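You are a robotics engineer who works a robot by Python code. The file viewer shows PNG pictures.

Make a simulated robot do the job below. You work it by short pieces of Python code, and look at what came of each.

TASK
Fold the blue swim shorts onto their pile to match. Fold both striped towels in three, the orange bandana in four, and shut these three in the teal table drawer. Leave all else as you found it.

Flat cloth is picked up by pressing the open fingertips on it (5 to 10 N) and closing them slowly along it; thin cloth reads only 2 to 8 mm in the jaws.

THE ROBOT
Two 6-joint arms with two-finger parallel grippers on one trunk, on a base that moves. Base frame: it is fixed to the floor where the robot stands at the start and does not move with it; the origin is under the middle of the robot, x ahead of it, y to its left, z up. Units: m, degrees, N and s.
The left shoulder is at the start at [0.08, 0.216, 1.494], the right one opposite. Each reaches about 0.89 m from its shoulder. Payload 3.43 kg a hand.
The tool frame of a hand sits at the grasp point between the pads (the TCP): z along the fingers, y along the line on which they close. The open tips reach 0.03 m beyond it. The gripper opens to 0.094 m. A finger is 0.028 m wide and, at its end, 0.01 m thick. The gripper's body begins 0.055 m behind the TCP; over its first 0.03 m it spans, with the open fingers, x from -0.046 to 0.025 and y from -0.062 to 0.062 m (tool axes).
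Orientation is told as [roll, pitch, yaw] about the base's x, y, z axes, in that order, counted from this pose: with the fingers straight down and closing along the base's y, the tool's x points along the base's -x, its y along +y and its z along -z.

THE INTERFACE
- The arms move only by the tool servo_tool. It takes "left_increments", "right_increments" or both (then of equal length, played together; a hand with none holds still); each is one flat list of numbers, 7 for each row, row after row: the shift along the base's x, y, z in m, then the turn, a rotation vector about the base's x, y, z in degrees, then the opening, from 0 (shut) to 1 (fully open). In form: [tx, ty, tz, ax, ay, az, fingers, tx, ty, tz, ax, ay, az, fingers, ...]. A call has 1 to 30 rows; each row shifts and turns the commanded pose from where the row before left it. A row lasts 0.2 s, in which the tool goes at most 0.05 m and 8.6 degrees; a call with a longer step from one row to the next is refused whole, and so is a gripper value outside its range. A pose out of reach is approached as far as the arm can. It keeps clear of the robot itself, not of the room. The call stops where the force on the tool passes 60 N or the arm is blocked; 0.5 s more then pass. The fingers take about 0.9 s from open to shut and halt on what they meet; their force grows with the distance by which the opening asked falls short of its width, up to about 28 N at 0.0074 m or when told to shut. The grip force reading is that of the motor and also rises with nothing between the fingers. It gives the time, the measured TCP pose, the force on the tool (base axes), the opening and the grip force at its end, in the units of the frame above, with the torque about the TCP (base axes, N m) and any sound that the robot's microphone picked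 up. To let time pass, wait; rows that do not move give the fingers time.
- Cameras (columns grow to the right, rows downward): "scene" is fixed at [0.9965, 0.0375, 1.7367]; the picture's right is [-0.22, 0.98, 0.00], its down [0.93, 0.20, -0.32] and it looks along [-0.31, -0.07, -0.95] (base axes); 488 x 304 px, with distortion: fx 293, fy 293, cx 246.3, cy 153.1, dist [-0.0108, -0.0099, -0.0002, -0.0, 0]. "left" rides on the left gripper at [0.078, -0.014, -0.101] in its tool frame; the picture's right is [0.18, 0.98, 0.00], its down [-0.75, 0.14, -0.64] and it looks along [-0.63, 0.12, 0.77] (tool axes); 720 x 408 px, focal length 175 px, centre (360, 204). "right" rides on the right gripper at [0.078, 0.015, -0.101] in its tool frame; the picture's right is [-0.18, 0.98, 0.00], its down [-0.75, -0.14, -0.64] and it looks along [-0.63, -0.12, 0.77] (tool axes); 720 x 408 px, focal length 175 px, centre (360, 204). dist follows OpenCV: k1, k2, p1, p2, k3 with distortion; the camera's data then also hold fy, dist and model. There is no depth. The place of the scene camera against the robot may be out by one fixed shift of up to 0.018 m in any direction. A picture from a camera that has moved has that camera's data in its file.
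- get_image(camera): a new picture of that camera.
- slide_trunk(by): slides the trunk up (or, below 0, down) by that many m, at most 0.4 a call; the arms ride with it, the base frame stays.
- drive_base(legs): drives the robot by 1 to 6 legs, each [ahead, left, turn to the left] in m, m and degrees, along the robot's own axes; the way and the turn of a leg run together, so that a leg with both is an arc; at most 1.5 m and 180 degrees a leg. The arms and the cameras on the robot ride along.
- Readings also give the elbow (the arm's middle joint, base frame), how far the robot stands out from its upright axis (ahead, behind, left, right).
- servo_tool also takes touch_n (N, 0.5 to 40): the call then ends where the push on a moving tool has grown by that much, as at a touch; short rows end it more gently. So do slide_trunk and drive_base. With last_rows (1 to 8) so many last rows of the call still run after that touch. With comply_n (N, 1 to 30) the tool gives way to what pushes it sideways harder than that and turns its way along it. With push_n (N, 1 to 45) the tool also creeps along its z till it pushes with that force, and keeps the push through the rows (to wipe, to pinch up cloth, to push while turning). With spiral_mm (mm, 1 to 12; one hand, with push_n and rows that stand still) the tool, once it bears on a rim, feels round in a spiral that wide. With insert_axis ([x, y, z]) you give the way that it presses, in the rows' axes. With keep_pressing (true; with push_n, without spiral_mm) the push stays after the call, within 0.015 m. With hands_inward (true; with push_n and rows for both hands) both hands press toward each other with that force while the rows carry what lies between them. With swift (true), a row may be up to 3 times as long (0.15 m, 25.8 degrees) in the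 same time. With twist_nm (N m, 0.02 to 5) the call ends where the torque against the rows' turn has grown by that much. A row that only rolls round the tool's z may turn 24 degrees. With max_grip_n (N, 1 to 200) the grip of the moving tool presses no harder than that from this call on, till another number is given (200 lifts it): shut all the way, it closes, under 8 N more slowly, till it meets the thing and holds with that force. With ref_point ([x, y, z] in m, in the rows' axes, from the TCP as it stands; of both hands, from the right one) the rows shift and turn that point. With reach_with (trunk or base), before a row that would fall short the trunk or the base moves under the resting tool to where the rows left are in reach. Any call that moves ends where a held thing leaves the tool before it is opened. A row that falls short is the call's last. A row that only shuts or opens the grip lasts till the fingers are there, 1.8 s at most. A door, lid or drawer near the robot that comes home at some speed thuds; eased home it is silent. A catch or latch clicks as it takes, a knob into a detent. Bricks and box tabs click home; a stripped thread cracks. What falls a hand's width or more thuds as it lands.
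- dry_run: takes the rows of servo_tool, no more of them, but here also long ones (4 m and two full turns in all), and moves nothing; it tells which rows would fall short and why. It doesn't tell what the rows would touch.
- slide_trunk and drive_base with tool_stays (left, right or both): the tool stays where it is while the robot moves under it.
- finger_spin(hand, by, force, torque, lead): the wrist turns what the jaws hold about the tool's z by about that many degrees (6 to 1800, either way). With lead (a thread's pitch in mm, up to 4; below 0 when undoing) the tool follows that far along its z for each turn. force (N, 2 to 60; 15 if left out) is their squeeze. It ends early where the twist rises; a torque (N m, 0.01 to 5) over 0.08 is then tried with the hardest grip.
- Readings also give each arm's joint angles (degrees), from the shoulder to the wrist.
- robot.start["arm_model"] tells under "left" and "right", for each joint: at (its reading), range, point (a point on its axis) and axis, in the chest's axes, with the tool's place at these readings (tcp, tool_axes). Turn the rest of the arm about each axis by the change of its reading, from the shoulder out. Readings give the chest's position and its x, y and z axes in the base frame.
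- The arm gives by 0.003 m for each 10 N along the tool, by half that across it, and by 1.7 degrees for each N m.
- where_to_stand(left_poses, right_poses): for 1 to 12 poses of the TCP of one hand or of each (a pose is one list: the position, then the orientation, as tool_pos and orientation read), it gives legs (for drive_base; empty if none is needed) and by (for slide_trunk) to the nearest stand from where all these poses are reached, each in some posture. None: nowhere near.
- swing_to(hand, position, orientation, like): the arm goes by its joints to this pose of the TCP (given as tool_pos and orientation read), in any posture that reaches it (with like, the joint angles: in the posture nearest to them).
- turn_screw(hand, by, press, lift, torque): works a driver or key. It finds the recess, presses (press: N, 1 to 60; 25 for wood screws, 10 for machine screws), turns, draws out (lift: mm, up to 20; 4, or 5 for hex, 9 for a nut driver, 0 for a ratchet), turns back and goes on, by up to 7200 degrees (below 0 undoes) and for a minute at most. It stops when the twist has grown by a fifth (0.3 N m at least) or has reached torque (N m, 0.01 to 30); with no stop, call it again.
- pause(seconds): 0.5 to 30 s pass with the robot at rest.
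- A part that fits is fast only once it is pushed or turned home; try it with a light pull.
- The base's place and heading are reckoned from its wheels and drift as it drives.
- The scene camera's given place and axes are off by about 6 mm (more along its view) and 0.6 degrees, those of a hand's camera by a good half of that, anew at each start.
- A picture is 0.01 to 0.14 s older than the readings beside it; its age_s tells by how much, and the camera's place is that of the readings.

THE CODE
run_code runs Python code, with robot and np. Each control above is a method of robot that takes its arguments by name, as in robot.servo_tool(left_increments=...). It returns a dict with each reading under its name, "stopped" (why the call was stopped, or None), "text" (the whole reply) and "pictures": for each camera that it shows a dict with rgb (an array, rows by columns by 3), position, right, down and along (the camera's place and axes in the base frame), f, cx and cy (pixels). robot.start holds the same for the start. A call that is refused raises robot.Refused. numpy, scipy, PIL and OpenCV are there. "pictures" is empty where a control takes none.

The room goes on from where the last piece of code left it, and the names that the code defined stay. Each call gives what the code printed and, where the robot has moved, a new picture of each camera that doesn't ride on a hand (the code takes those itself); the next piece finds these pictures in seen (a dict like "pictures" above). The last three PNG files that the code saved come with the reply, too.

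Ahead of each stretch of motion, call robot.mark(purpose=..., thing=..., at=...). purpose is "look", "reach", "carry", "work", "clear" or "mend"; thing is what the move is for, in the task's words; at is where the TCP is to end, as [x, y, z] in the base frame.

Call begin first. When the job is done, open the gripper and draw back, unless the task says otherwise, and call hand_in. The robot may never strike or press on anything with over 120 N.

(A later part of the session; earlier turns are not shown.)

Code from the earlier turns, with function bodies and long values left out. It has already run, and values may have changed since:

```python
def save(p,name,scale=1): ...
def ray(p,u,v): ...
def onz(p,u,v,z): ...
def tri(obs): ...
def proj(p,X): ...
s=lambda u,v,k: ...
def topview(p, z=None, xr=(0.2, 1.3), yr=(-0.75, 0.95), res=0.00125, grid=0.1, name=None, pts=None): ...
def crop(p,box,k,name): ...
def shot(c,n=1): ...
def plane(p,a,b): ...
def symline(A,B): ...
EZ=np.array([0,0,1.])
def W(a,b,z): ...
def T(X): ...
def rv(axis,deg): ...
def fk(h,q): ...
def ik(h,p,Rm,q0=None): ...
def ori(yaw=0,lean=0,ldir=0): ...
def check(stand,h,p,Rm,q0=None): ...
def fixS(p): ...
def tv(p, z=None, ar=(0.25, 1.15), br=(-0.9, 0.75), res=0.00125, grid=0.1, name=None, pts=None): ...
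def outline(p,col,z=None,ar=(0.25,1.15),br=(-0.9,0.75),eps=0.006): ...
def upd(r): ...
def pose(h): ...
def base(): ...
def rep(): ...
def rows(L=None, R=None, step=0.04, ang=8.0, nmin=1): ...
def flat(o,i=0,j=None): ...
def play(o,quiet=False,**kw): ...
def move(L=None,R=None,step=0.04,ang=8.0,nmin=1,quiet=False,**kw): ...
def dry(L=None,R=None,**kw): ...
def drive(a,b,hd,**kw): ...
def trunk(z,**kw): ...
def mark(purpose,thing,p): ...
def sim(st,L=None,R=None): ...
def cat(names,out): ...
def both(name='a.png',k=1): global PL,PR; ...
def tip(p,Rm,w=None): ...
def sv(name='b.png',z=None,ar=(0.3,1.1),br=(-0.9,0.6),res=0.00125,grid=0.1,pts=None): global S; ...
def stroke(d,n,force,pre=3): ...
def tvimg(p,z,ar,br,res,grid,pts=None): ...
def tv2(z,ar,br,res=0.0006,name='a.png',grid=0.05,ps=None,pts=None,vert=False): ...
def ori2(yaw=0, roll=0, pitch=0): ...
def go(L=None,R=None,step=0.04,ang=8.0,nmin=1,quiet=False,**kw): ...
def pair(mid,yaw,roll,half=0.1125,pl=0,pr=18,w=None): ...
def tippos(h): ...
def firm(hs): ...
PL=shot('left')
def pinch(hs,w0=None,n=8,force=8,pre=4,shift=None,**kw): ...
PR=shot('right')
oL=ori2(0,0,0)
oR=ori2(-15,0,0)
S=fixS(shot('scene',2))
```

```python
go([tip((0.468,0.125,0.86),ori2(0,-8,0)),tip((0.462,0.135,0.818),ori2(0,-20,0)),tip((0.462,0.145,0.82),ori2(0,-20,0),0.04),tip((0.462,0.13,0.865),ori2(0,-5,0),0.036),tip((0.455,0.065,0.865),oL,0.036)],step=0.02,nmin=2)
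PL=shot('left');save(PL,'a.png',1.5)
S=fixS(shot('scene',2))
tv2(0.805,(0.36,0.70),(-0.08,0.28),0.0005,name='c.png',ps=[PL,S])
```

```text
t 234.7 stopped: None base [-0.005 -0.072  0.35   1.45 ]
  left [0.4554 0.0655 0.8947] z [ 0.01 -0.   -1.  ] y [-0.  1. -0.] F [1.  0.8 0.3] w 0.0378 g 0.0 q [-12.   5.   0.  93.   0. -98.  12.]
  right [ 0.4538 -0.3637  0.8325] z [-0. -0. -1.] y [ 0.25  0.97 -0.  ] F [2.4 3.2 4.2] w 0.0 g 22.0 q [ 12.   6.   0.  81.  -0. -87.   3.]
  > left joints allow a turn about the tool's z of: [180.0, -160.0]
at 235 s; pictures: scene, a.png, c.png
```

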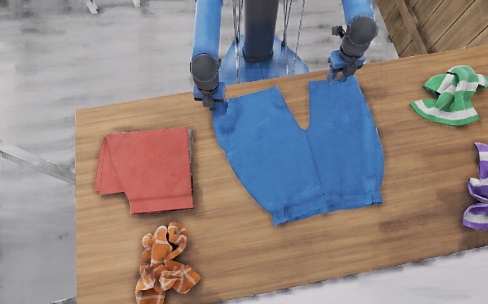

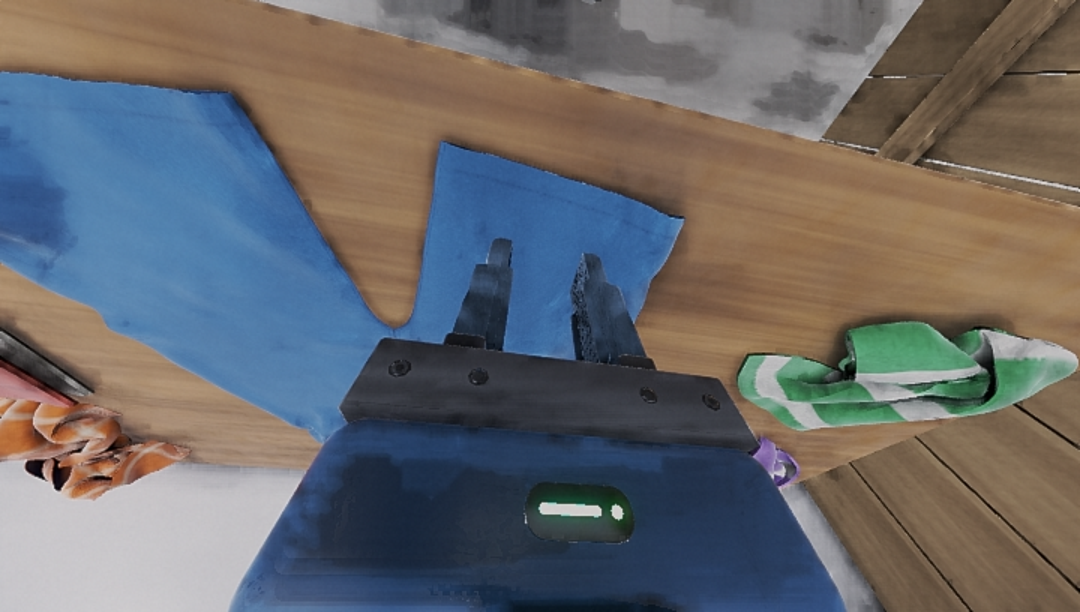

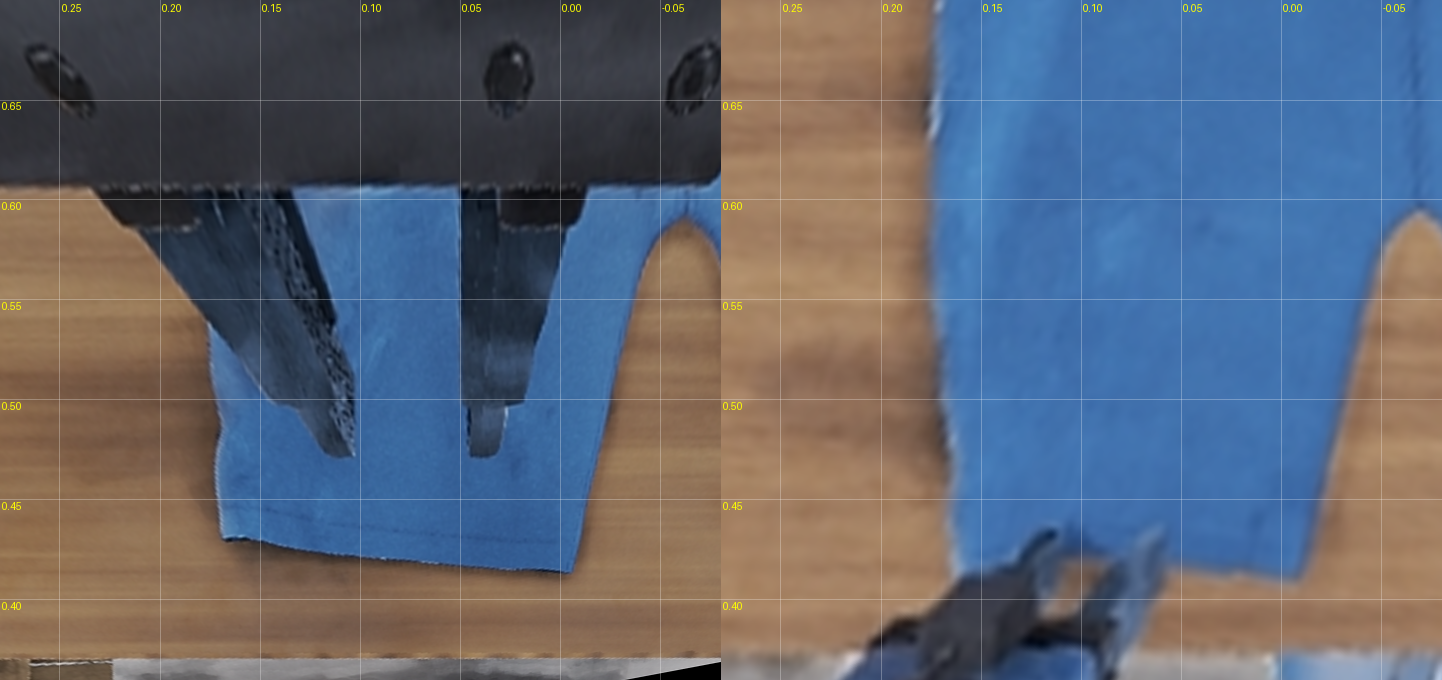

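```python
oL=ori2(-3,0,0)
go([tip((0.452,0.158,0.85),oL,0.04),tip((0.452,0.158,0.8085),oL,0.04)],step=0.025,quiet=True)
go([tip((0.452,0.155,0.8085),oL,0.0),tip((0.452,0.155,0.8085),oL,0.0)],nmin=3)
go([tip((0.458,0.145,0.86),oL),tip((0.47,0.12,0.915),oL)],step=0.02)
PL=shot('left');save(PL,'a.png',1.5);PR=shot('right');save(PR,'b.png',1.5)
```

```text
t 237.5 stopped: None base [-0.005 -0.072  0.35   1.45 ]
  left [0.4522 0.1551 0.8395] z [ 0. -0. -1.] y [0.06 1.   0.  ] F [-0.7  0.9  6.3] w 0.0058 g 28.0 q [  1.   4.   0.  84.   0. -88.  -5.]
  right [ 0.4535 -0.3639  0.8325] z [ 0. -0. -1.] y [ 0.25  0.97 -0.  ] F [2.7 2.9 4. ] w 0.0 g 21.6 q [ 12.   6.   0.  81.  -0. -87.   3.]
  > left joints allow a turn about the tool's z of: [160.0, -170.0]
t 239.3 stopped: None base [-0.005 -0.072  0.35   1.45 ]
  left [0.4703 0.1189 0.9434] z [-0.  0. -1.] y [0.05 1.   0.  ] F [-0.7  0.6 -1.3] w 0.0058 g 28.2 q [  -4.    7.    0.   99.   -0. -106.    1.]
  right [ 0.4537 -0.3638  0.8325] z [-0. -0. -1.] y [ 0.25  0.97 -0.  ] F [1.9 2.7 4.3] w 0.0 g 21.9 q [ 12.   6.   0.  81.  -0. -87.   3.]
  > left joints allow a turn about the tool's z of: [170.0, -170.0]
at 240 s; pictures: scene, a.png, b.png
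```

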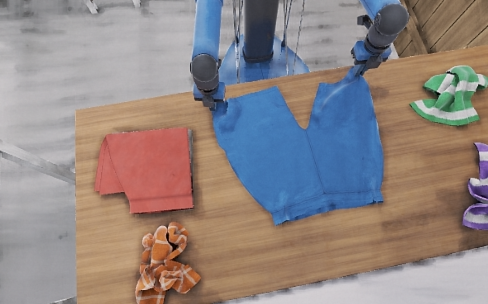

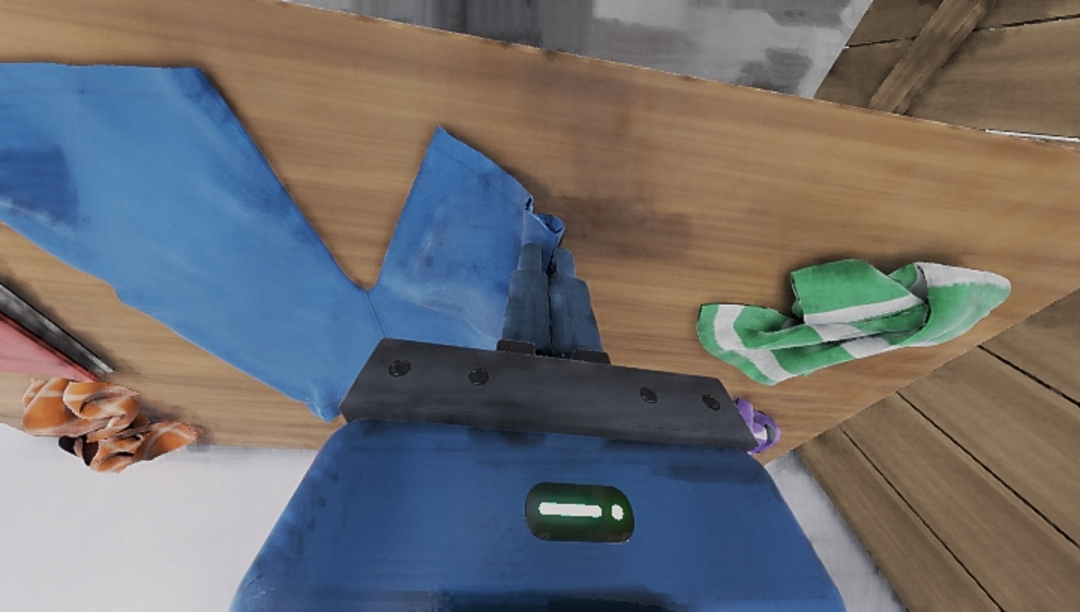

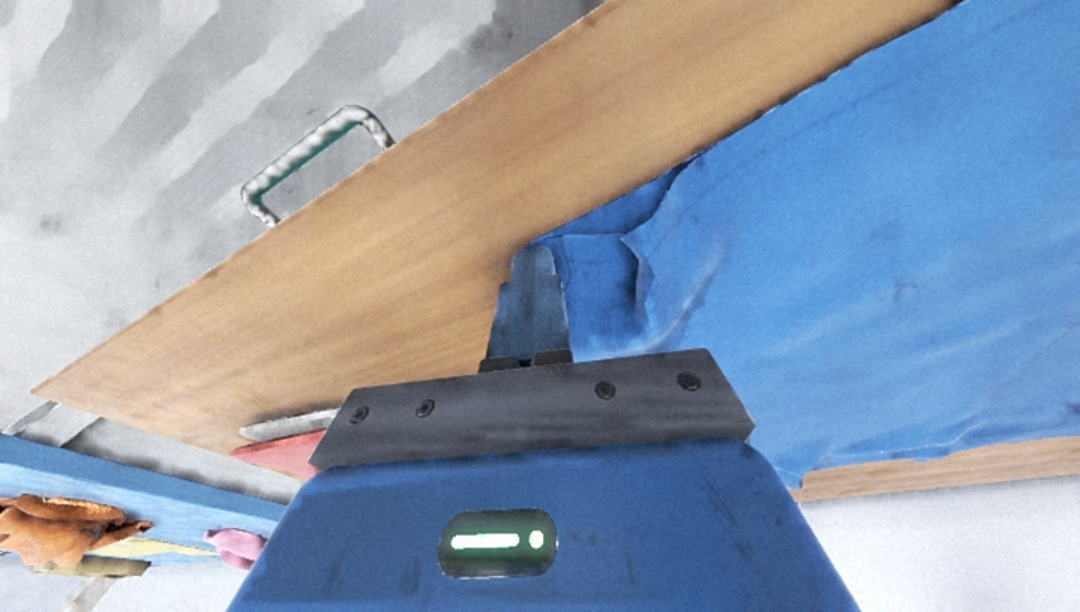

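```python
go([tip((0.472,0.095,0.90),oL),tip((0.472,0.065,0.865),oL),tip((0.47,0.04,0.832),oL)],step=0.015)
PL=shot('left');save(PL,'a.png',1.5)
S=fixS(shot('scene',2))
tv2(0.805,(0.36,0.80),(-0.08,0.28),0.0005,name='c.png',ps=[PL,S])
```

```text
t 242.1 stopped: None base [-0.005 -0.072  0.35   1.45 ]
  left [0.4696 0.041  0.8622] z [-0.  0. -1.] y [0.05 1.   0.  ] F [0.1 1.  0.5] w 0.0058 g 28.3 q [-15.   9.   0.  82.   0. -91.  12.]
  right [ 0.4536 -0.3637  0.8325] z [-0. -0. -1.] y [ 0.25  0.97 -0.  ] F [2.3 2.4 4.1] w 0.0 g 21.9 q [ 12.   6.   0.  81.  -0. -87.   3.]
  > left joints allow a turn about the tool's z of: [180.0, -160.0]
at 242 s; pictures: scene, a.png, c.png
```

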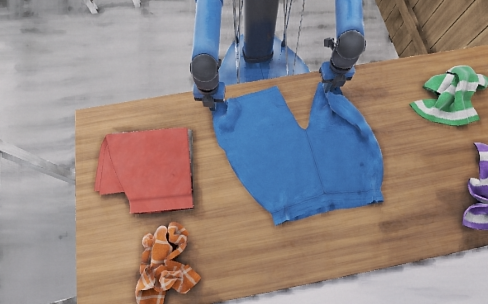

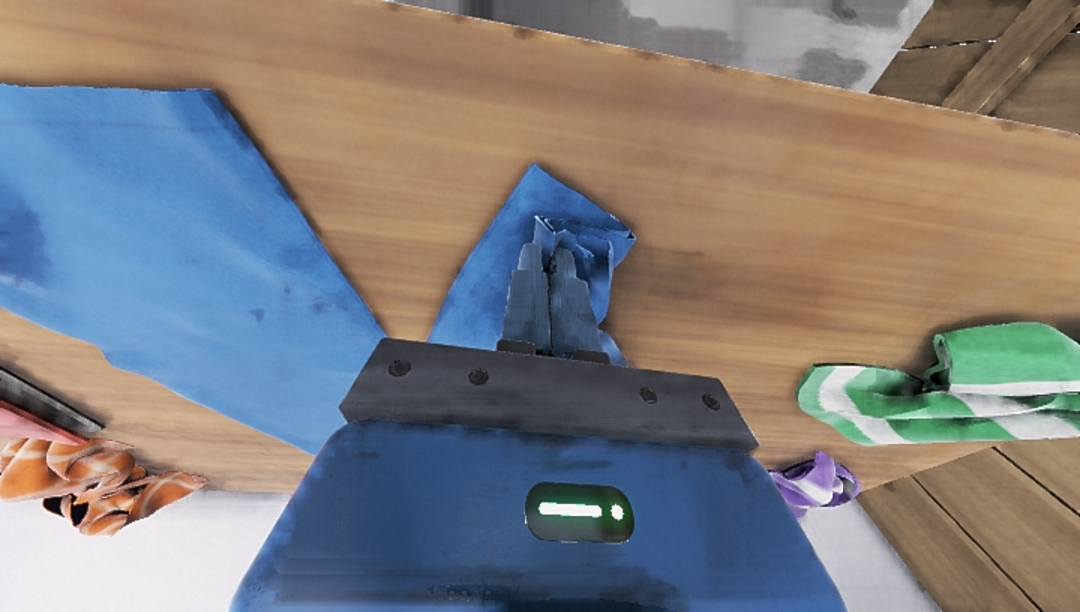

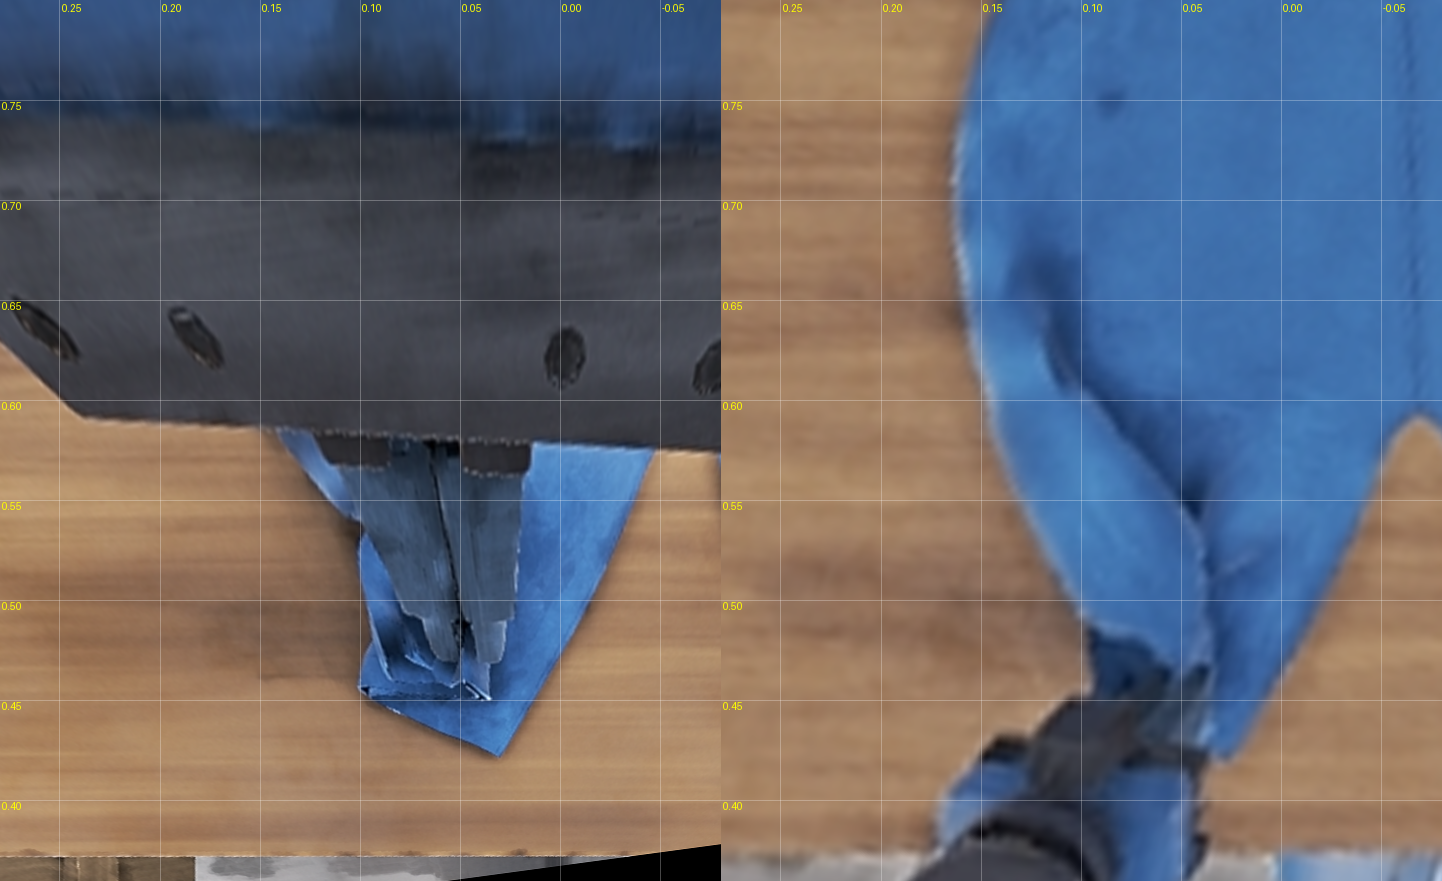

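```python
go([tip((0.47,0.035,0.828),oL,0.022),tip((0.468,0.035,0.87),oL,0.03),tip((0.462,0.085,0.875),oL,0.04)],step=0.02,nmin=2)
PL=shot('left',2);crop(PL,(260,80,480,260),6,'a.png')
S=fixS(shot('scene',2))
tv2(0.815,(0.36,0.70),(-0.05,0.25),0.0005,name='c.png',ps=[PL,S])
```

```text
t 244.1 stopped: None base [-0.005 -0.072  0.35   1.45 ]
  left [0.462  0.0848 0.9044] z [-0.   -0.01 -1.  ] y [ 0.05  1.   -0.01] F [ 0.7 -0.3  1.3] w 0.04 g 0.1 q [  -9.    6.    0.   94.    0. -100.    6.]
  right [ 0.4536 -0.3637  0.8324] z [-0. -0. -1.] y [ 0.25  0.97 -0.  ] F [2.1 2.6 4.4] w 0.0 g 21.9 q [ 12.   6.   0.  81.  -0. -87.   3.]
  > left joints allow a turn about the tool's z of: [170.0, -160.0]
at 244 s; pictures: scene, a.png, c.png
```

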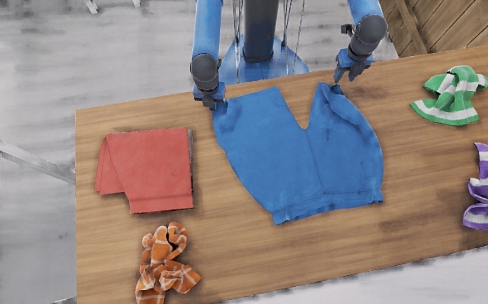

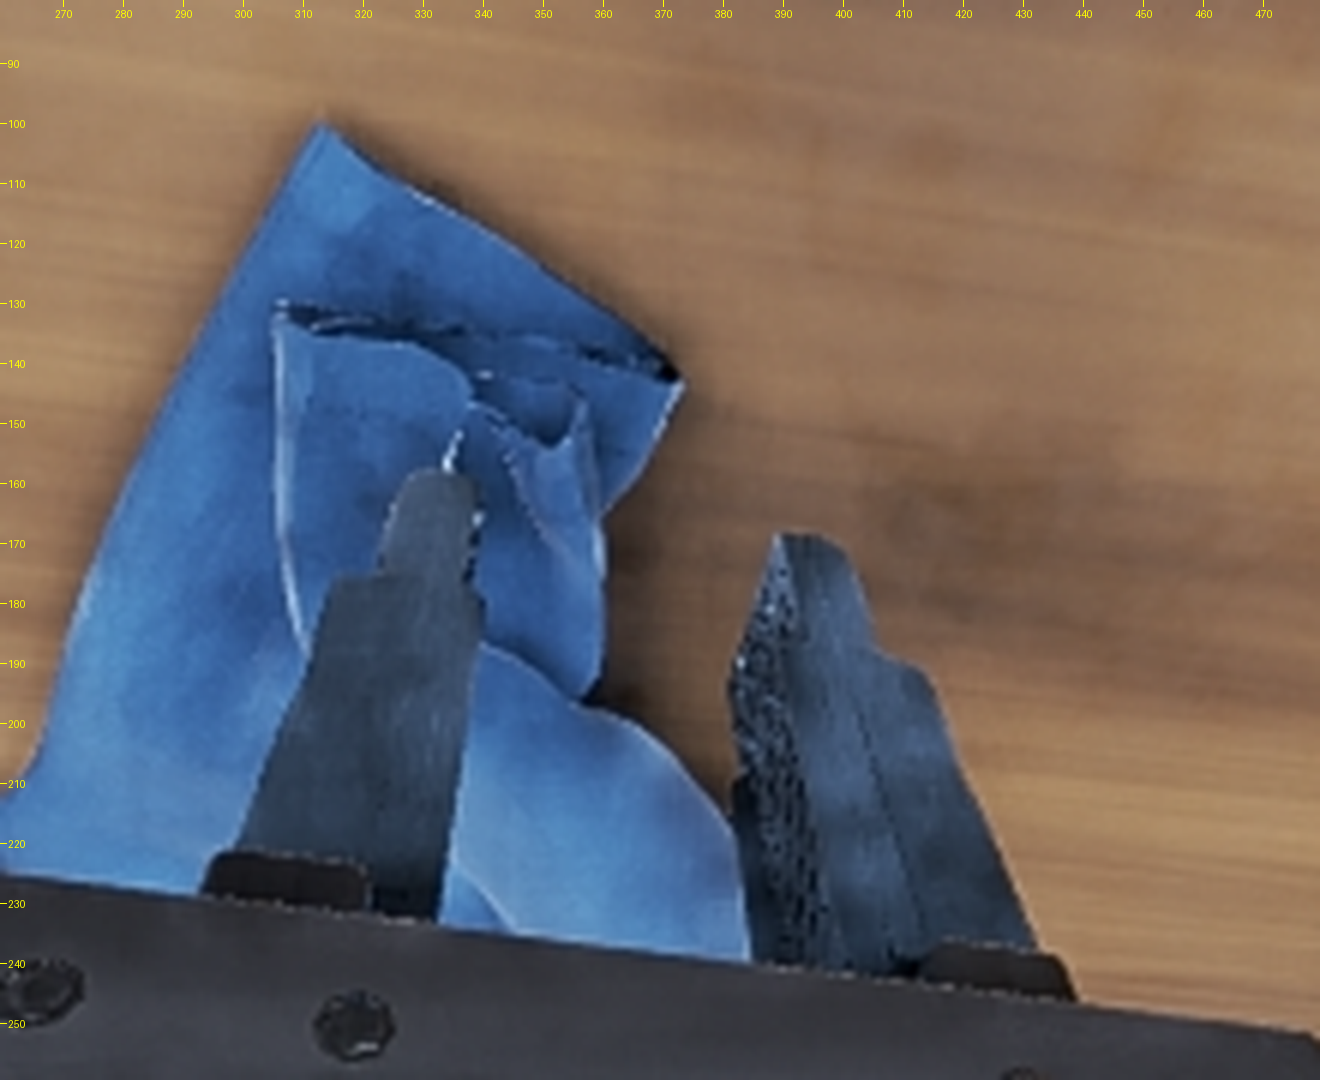

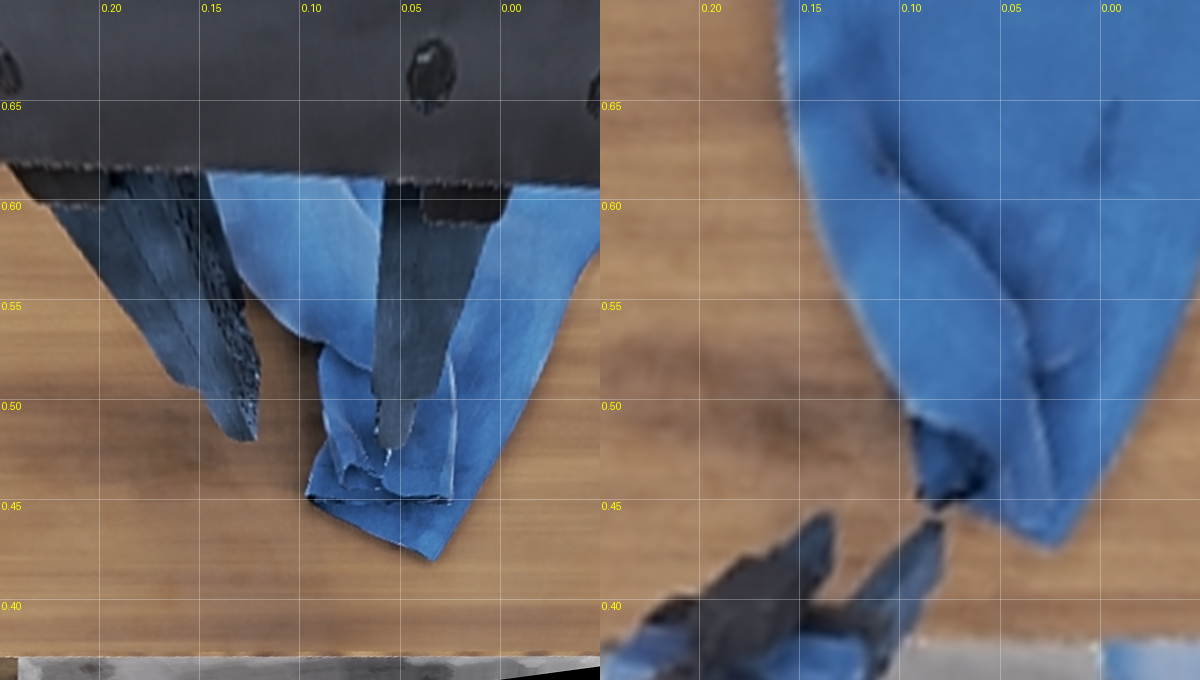

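```python
go([tip((0.472,0.073,0.845),oL,0.04),tip((0.472,0.073,0.8145),oL,0.04)],step=0.02,quiet=True)
go([tip((0.472,0.073,0.8145),oL,0.0),tip((0.472,0.073,0.8145),oL,0.0)],nmin=3)
go([tip((0.468,0.095,0.86),oL),tip((0.452,0.16,0.875),oL),tip((0.442,0.205,0.85),oL)],step=0.02)
PL=shot('left');save(PL,'a.png',1.5)
sv(ar=(0.3,1.0),br=(-0.45,0.35),res=0.0008,grid=0.05,z=0.805)
```

```text
t 246.7 stopped: None base [-0.005 -0.072  0.35   1.45 ]
  left [0.4723 0.0726 0.8465] z [ 0. -0. -1.] y [ 0.06  1.   -0.  ] F [-2.1  0.9  4. ] w 0.0065 g 13.2 q [-11.   8.   0.  80.   0. -88.   7.]
  right [ 0.4535 -0.3639  0.8325] z [-0. -0. -1.] y [ 0.25  0.97 -0.  ] F [2.7 3.  4.1] w 0.0 g 21.4 q [ 12.   6.   0.  81.  -0. -87.   3.]
  > left joints allow a turn about the tool's z of: [180.0, -160.0]
t 249.2 stopped: None base [-0.005 -0.072  0.35   1.45 ]
  left [0.4414 0.2045 0.8779] z [-0. -0. -1.] y [ 0.05  1.   -0.  ] F [ 0.4 -4.7 -0.2] w 0.005 g 28.0 q [  9.   3.   0.  93.   0. -96. -12.]
  right [ 0.4534 -0.3634  0.8323] z [-0. -0. -1.] y [ 0.25  0.97 -0.  ] F [2.  4.  4.4] w 0.0 g 22.1 q [ 12.   6.   0.  81.  -0. -87.   3.]
  > left joints allow a turn about the tool's z of: [160.0, -180.0]
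at 249 s; pictures: scene, a.png, b.png
```

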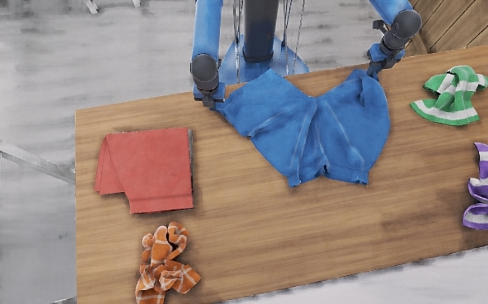

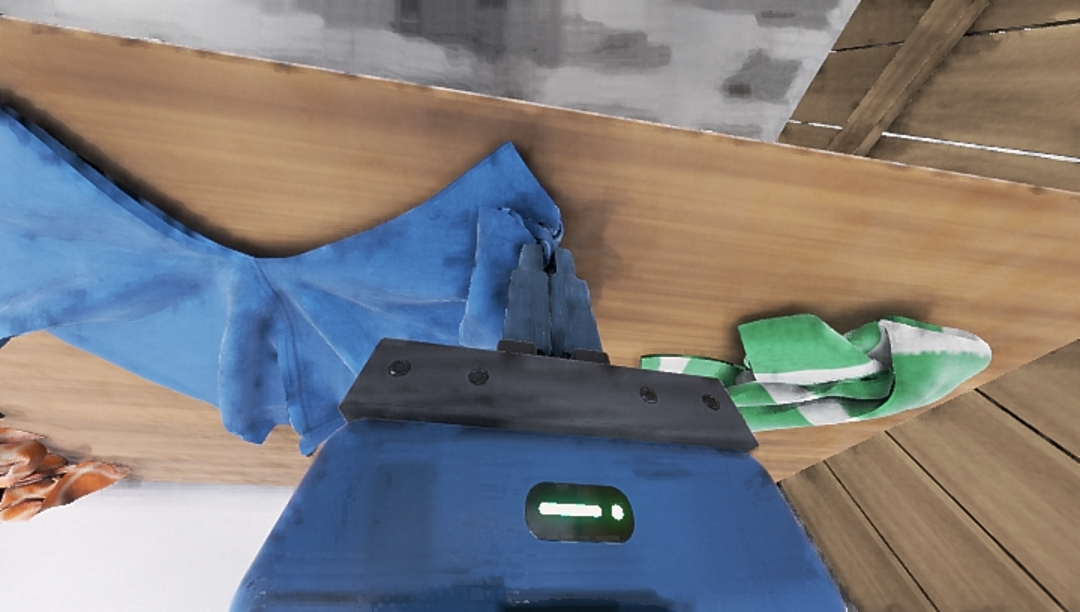

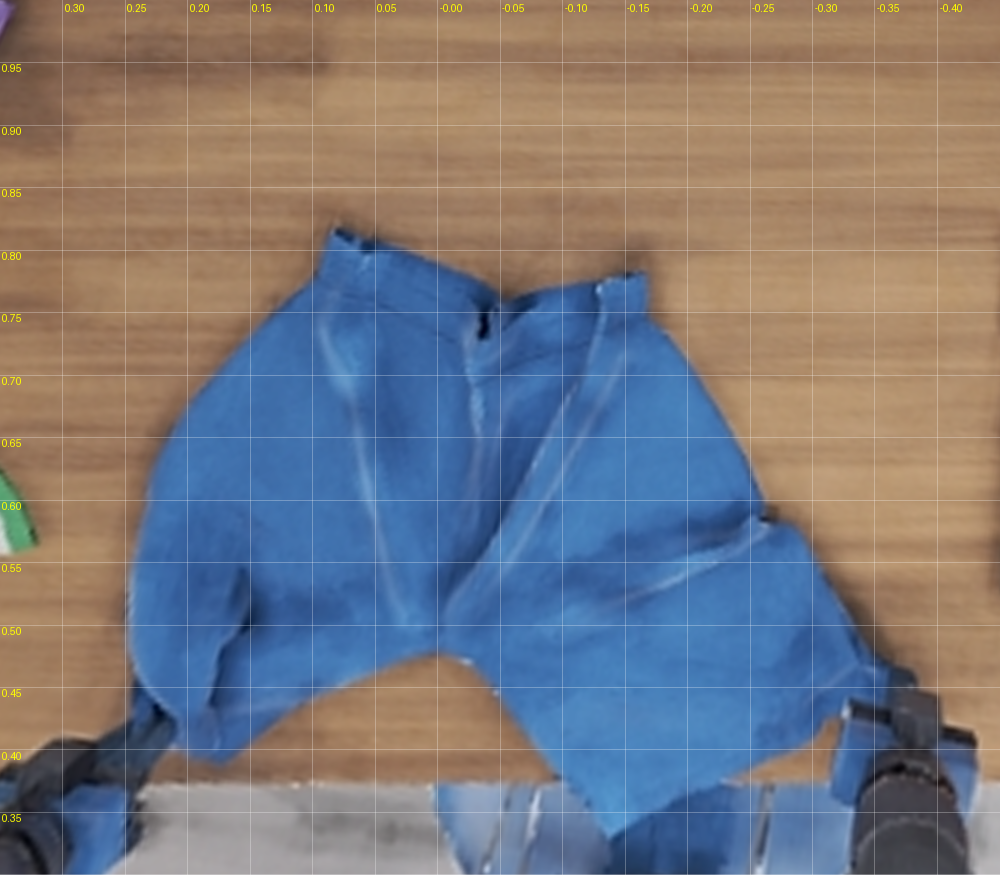

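```python
mark('mend','blue swim shorts side seam',(0.74,-0.16,0.836))
go([tip((0.45,0.19,0.835),oL,0.035),tip((0.46,0.185,0.89),ori2(-10,0,0),0.05),tip((0.55,0.10,0.93),ori2(-50,0,10),0.05)],[tip((0.454,-0.364,0.83),ori2(-15,0,0),0.01),tip((0.46,-0.36,0.88),ori2(-22,0,0),0.05),tip((0.44,-0.30,0.90),ori2(-30,0,5),0.055)],nmin=2,quiet=True)
drive(0.11,-0.06,-25)
both(k=1.0)
sv(ar=(0.3,1.0),br=(-0.45,0.35),res=0.0008,grid=0.05,z=0.805)
tv2(0.804,(0.36,0.85),(-0.45,-0.05),0.0007,name='c.png')
```

```text
t 254.1 stopped: None base [  0.111  -0.06  -25.05    1.45 ]
  left [ 0.6825 -0.1413  0.9609] z [ 0.05 -0.17 -0.98] y [0.97 0.25 0.01] F [ 0.3 -0.   0.2] w 0.05 g 0.1 q [ -2.  16.   0.  90.   7. -99. -46.]
  right [ 0.4097 -0.4583  0.9295] z [ 0.05 -0.08 -1.  ] y [0.83 0.56 0.  ] F [ 0.9 -0.9 -0.2] w 0.0547 g 0.1 q [   1.   -1.    0.  106.   -2. -100.   29.]
at 254 s; pictures: scene, a.png, b.png, c.png
```

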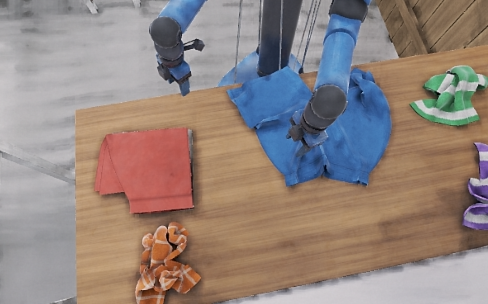

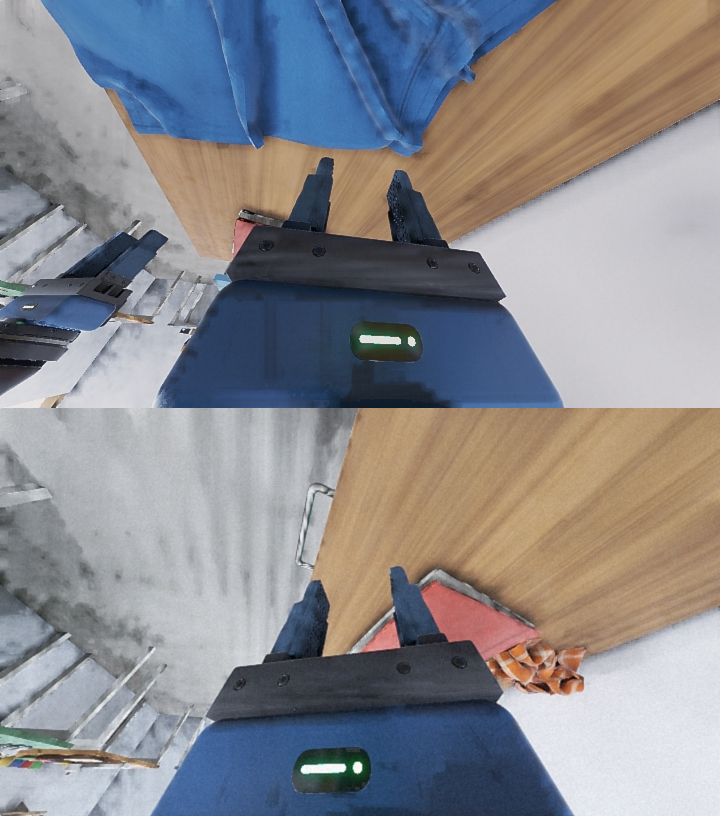

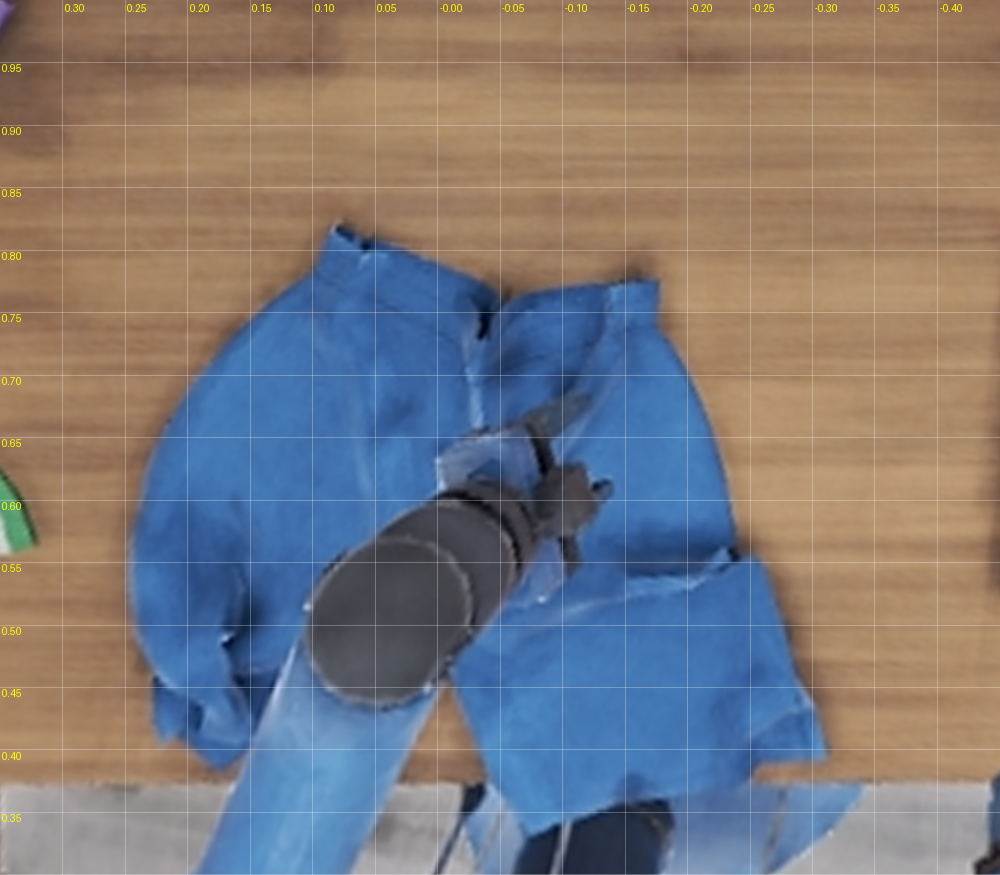

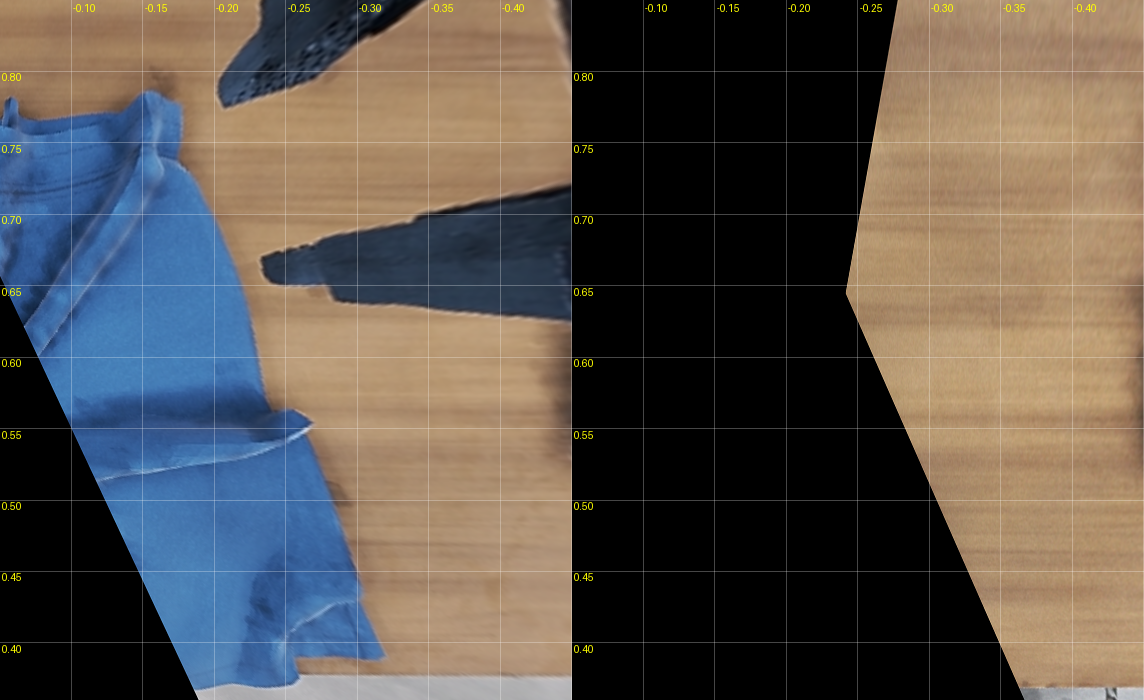

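```python
oL=ori2(-85,0,12);oR=ori2(-70,0,0)
Lw=[tip((0.741,-0.162,0.86),oL,0.05),tip((0.741,-0.163,0.811),oL,0.05)];Rw=[tip((0.422,-0.286,0.86),oR,0.05),tip((0.422,-0.286,0.807),oR,0.05)]
sim(base(),Lw,Rw)
go(Lw,Rw,step=0.03,quiet=True)
pinch(['left','right'],n=8,pre=4,shift={'left':(-0.012,0,0),'right':(0.011,0.004,0)})
both(k=1.0)
```

```text
left [ 0.74  -0.156  0.889] [  0.  26.   0.  61.  10. -81. -61.] err 0.0 elbow [0.45 0.02 1.14]
left [ 0.74  -0.157  0.84 ] [ -0.  29.   0.  47.  11. -70. -63.] err 0.0 elbow [0.47 0.01 1.15]
right [ 0.422 -0.286  0.89 ] [-26.  -4.   0. 103.   0. -98.  70.] err 0.0 elbow [ 0.1  -0.29  1.09]
right [ 0.422 -0.286  0.837] [-26.  -4.   0.  93.   0. -89.  70.] err 0.0 elbow [ 0.11 -0.29  1.09]
t 259.4 stopped: None base [  0.111  -0.06  -25.35    1.45 ]
  left [ 0.7312 -0.1606  0.8351] z [ 0.02 -0.2  -0.98] y [1.   0.09 0.  ] F [1.9 2.1 8.4] w 0.0076 g 14.8 q [ -1.  28.   0.  48.  10. -70. -62.]
  right [ 0.4345 -0.2826  0.8323] z [ 0.01 -0.   -1.  ] y [0.94 0.34 0.  ] F [-2.4 -2.4  5.3] w 0.0043 g 27.8 q [-26.  -1.   0.  89.  -0. -88.  71.]
  > left joints allow a turn about the tool's z of: [110.0, -230.0]
  > right joints allow a turn about the tool's z of: [100.0, -240.0]
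at 259 s; pictures: scene, a.png
```

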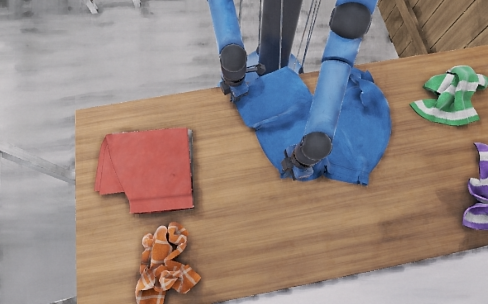

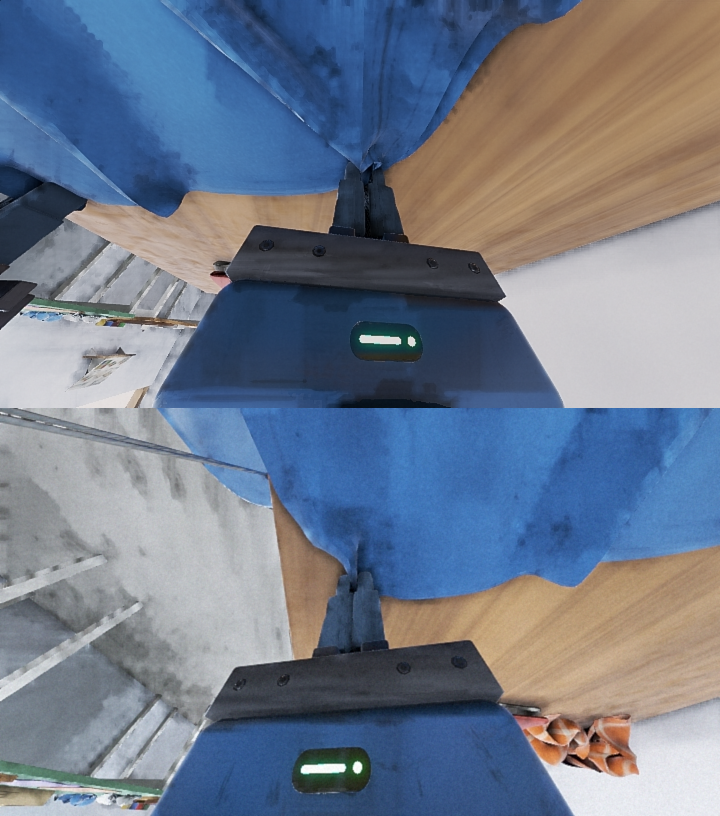

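```python
def RB(x,y,z,st=None):
    a,b,hd,_=base() if st is None else st
    return np.array([a,b,0])+rv(EZ,hd)@np.array([x,y,z])
def rt(x,y,z,yaw=0,roll=0,pitch=0,w=None,st=None):
    hd=(base() if st is None else st)[2]
    return tip(RB(x,y,z,st),ori2(hd+yaw,roll,pitch),w)
mark('mend','blue swim shorts',RB(0.76,-0.17,1.45))
go([rt(0.61,0.17,0.87,-55,0,12),rt(0.62,0.19,0.97,-40,0,20)],[rt(0.41,-0.06,0.87,-42,0,8),rt(0.47,-0.09,1.0,-30,0,25)],step=0.035,quiet=True)
drive(0.11,0.19,-25)
Lw=[rt(0.65,0.18,1.12,-20,0,40),rt(0.72,0.175,1.26,-5,0,58),rt(0.775,0.172,1.37,0,0,68)]
Rw=[rt(0.57,-0.14,1.19,-15,0,50),rt(0.70,-0.165,1.35,-5,0,66),rt(0.775,-0.172,1.47,0,0,74)]
sim(base(),Lw,Rw)
go(Lw,Rw,step=0.04)
both(k=1.0)
S=fixS(shot('scene',2));save(S,'b.png',2.5)
```

```text
t 264.0 stopped: None base [  0.113   0.192 -24.95    1.45 ]
  left [0.7485 0.1103 0.9937] z [ 0.14 -0.31 -0.94] y [ 0.91  0.41 -0.  ] F [ 0.2  1.5 -1.2] w 0.0072 g 13.6 q [  3.  21.   0.  87.  14. -93. -41.]
  right [ 0.4938 -0.08    1.0245] z [ 0.23 -0.34 -0.91] y [ 0.82  0.57 -0.01] F [0.2 1.8 0.5] w 0.0043 g 28.4 q [ -30.    3.    0.  116.  -22. -105.   52.]
left [0.764 0.094 1.143] [  2.  21.   0. 110.  14. -92. -17.] err 0.0 elbow [0.43 0.29 1.12]
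left [0.817 0.059 1.276] [ -3.  31.   0. 111.   2. -84.  -1.] err 0.0 elbow [0.47 0.25 1.16]
left [0.863 0.032 1.381] [ -5.  43.   0. 104.  -5. -79.   3.] err 0.0 elbow [0.51 0.22 1.21]
right [ 0.553 -0.161  1.209] [-21.  14.   0. 130. -27. -99.  21.] err 0.0 elbow [ 0.22 -0.05  1.11]
right [ 0.654 -0.24   1.362] [-10.  35.   0. 119. -13. -89.   6.] err 0.0 elbow [ 0.33 -0.1   1.18]
right [ 0.717 -0.279  1.478] [ -5.  53.   0. 104.  -5. -82.   2.] err 0.0 elbow [ 0.39 -0.14  1.26]
t 268.5 stopped: None base [  0.112   0.193 -24.95    1.45 ]
  left [0.8633 0.0335 1.3806] z [ 0.84 -0.39 -0.37] y [0.42 0.91 0.  ] F [5.6 1.8 1.4] w 0.0068 g 12.2 q [ -5.  43.   0. 104.  -5. -79.   3.]
  right [ 0.717  -0.2785  1.4776] z [ 0.87 -0.41 -0.28] y [0.42 0.91 0.  ] F [0.2 0.5 1.8] w 0.0043 g 28.1 q [ -5.  52.   0. 104.  -5. -82.   2.]
  > left joints allow a turn about the tool's z of: [170.0, -170.0]
  > right joints allow a turn about the tool's z of: [170.0, -170.0]
at 270 s; pictures: scene, a.png, b.png
```

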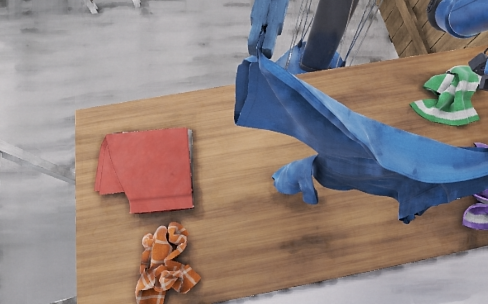

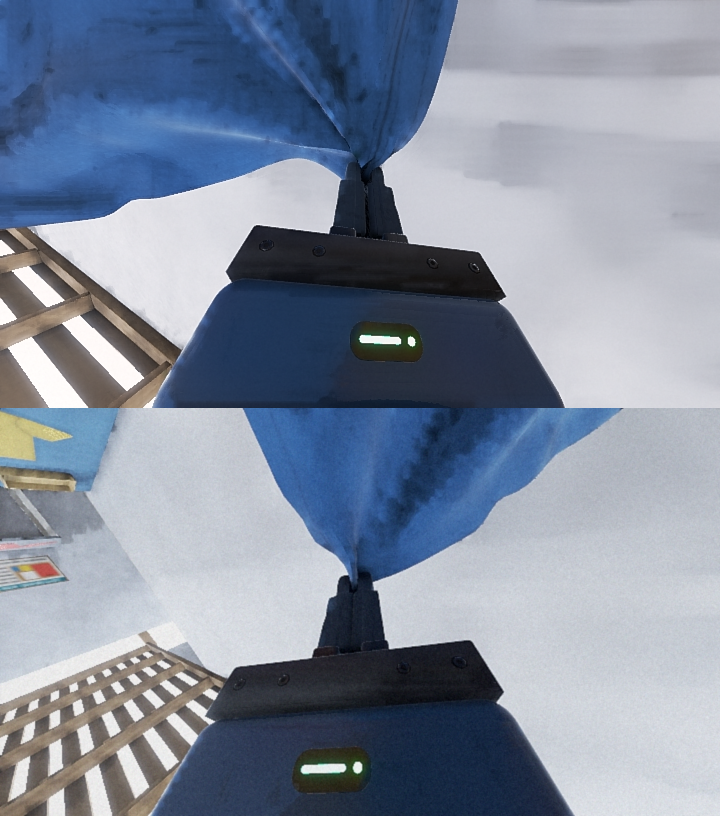

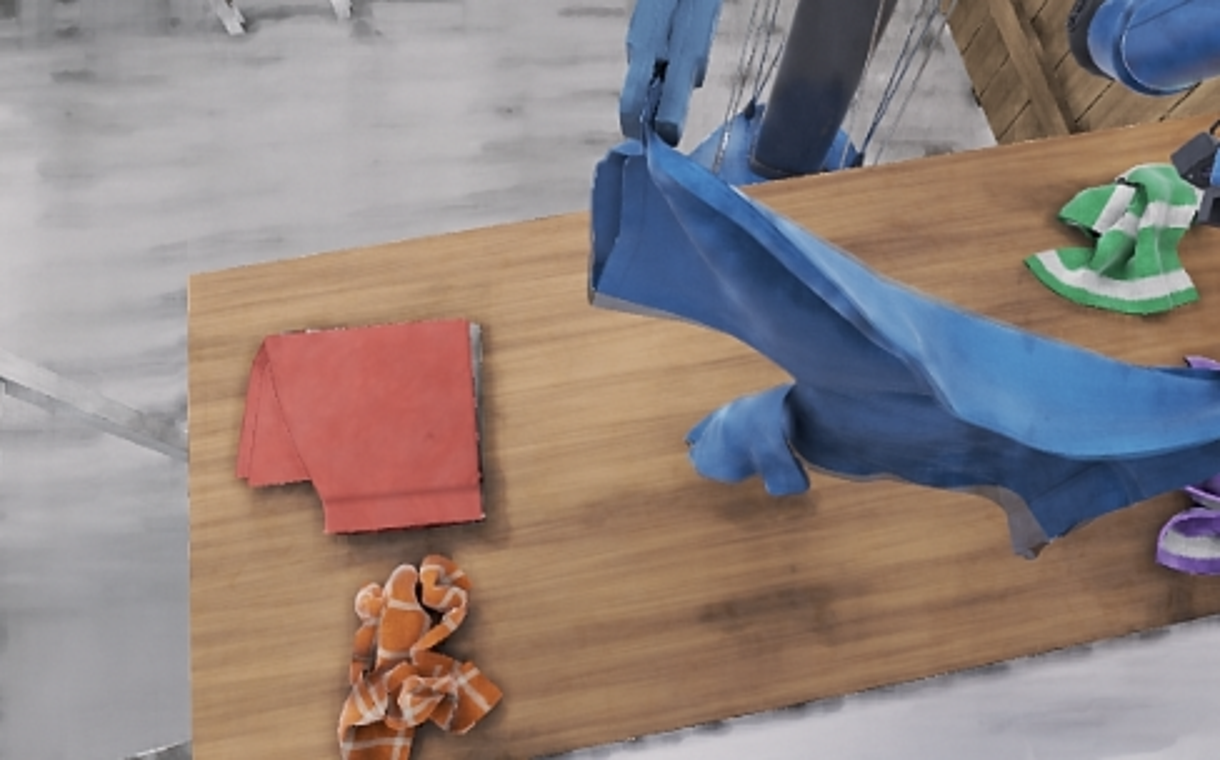

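```python
S=fixS(shot('scene',6));crop(S,(260,130,350,215),12,'a.png')
```

```text
at 274 s; pictures: a.png
```

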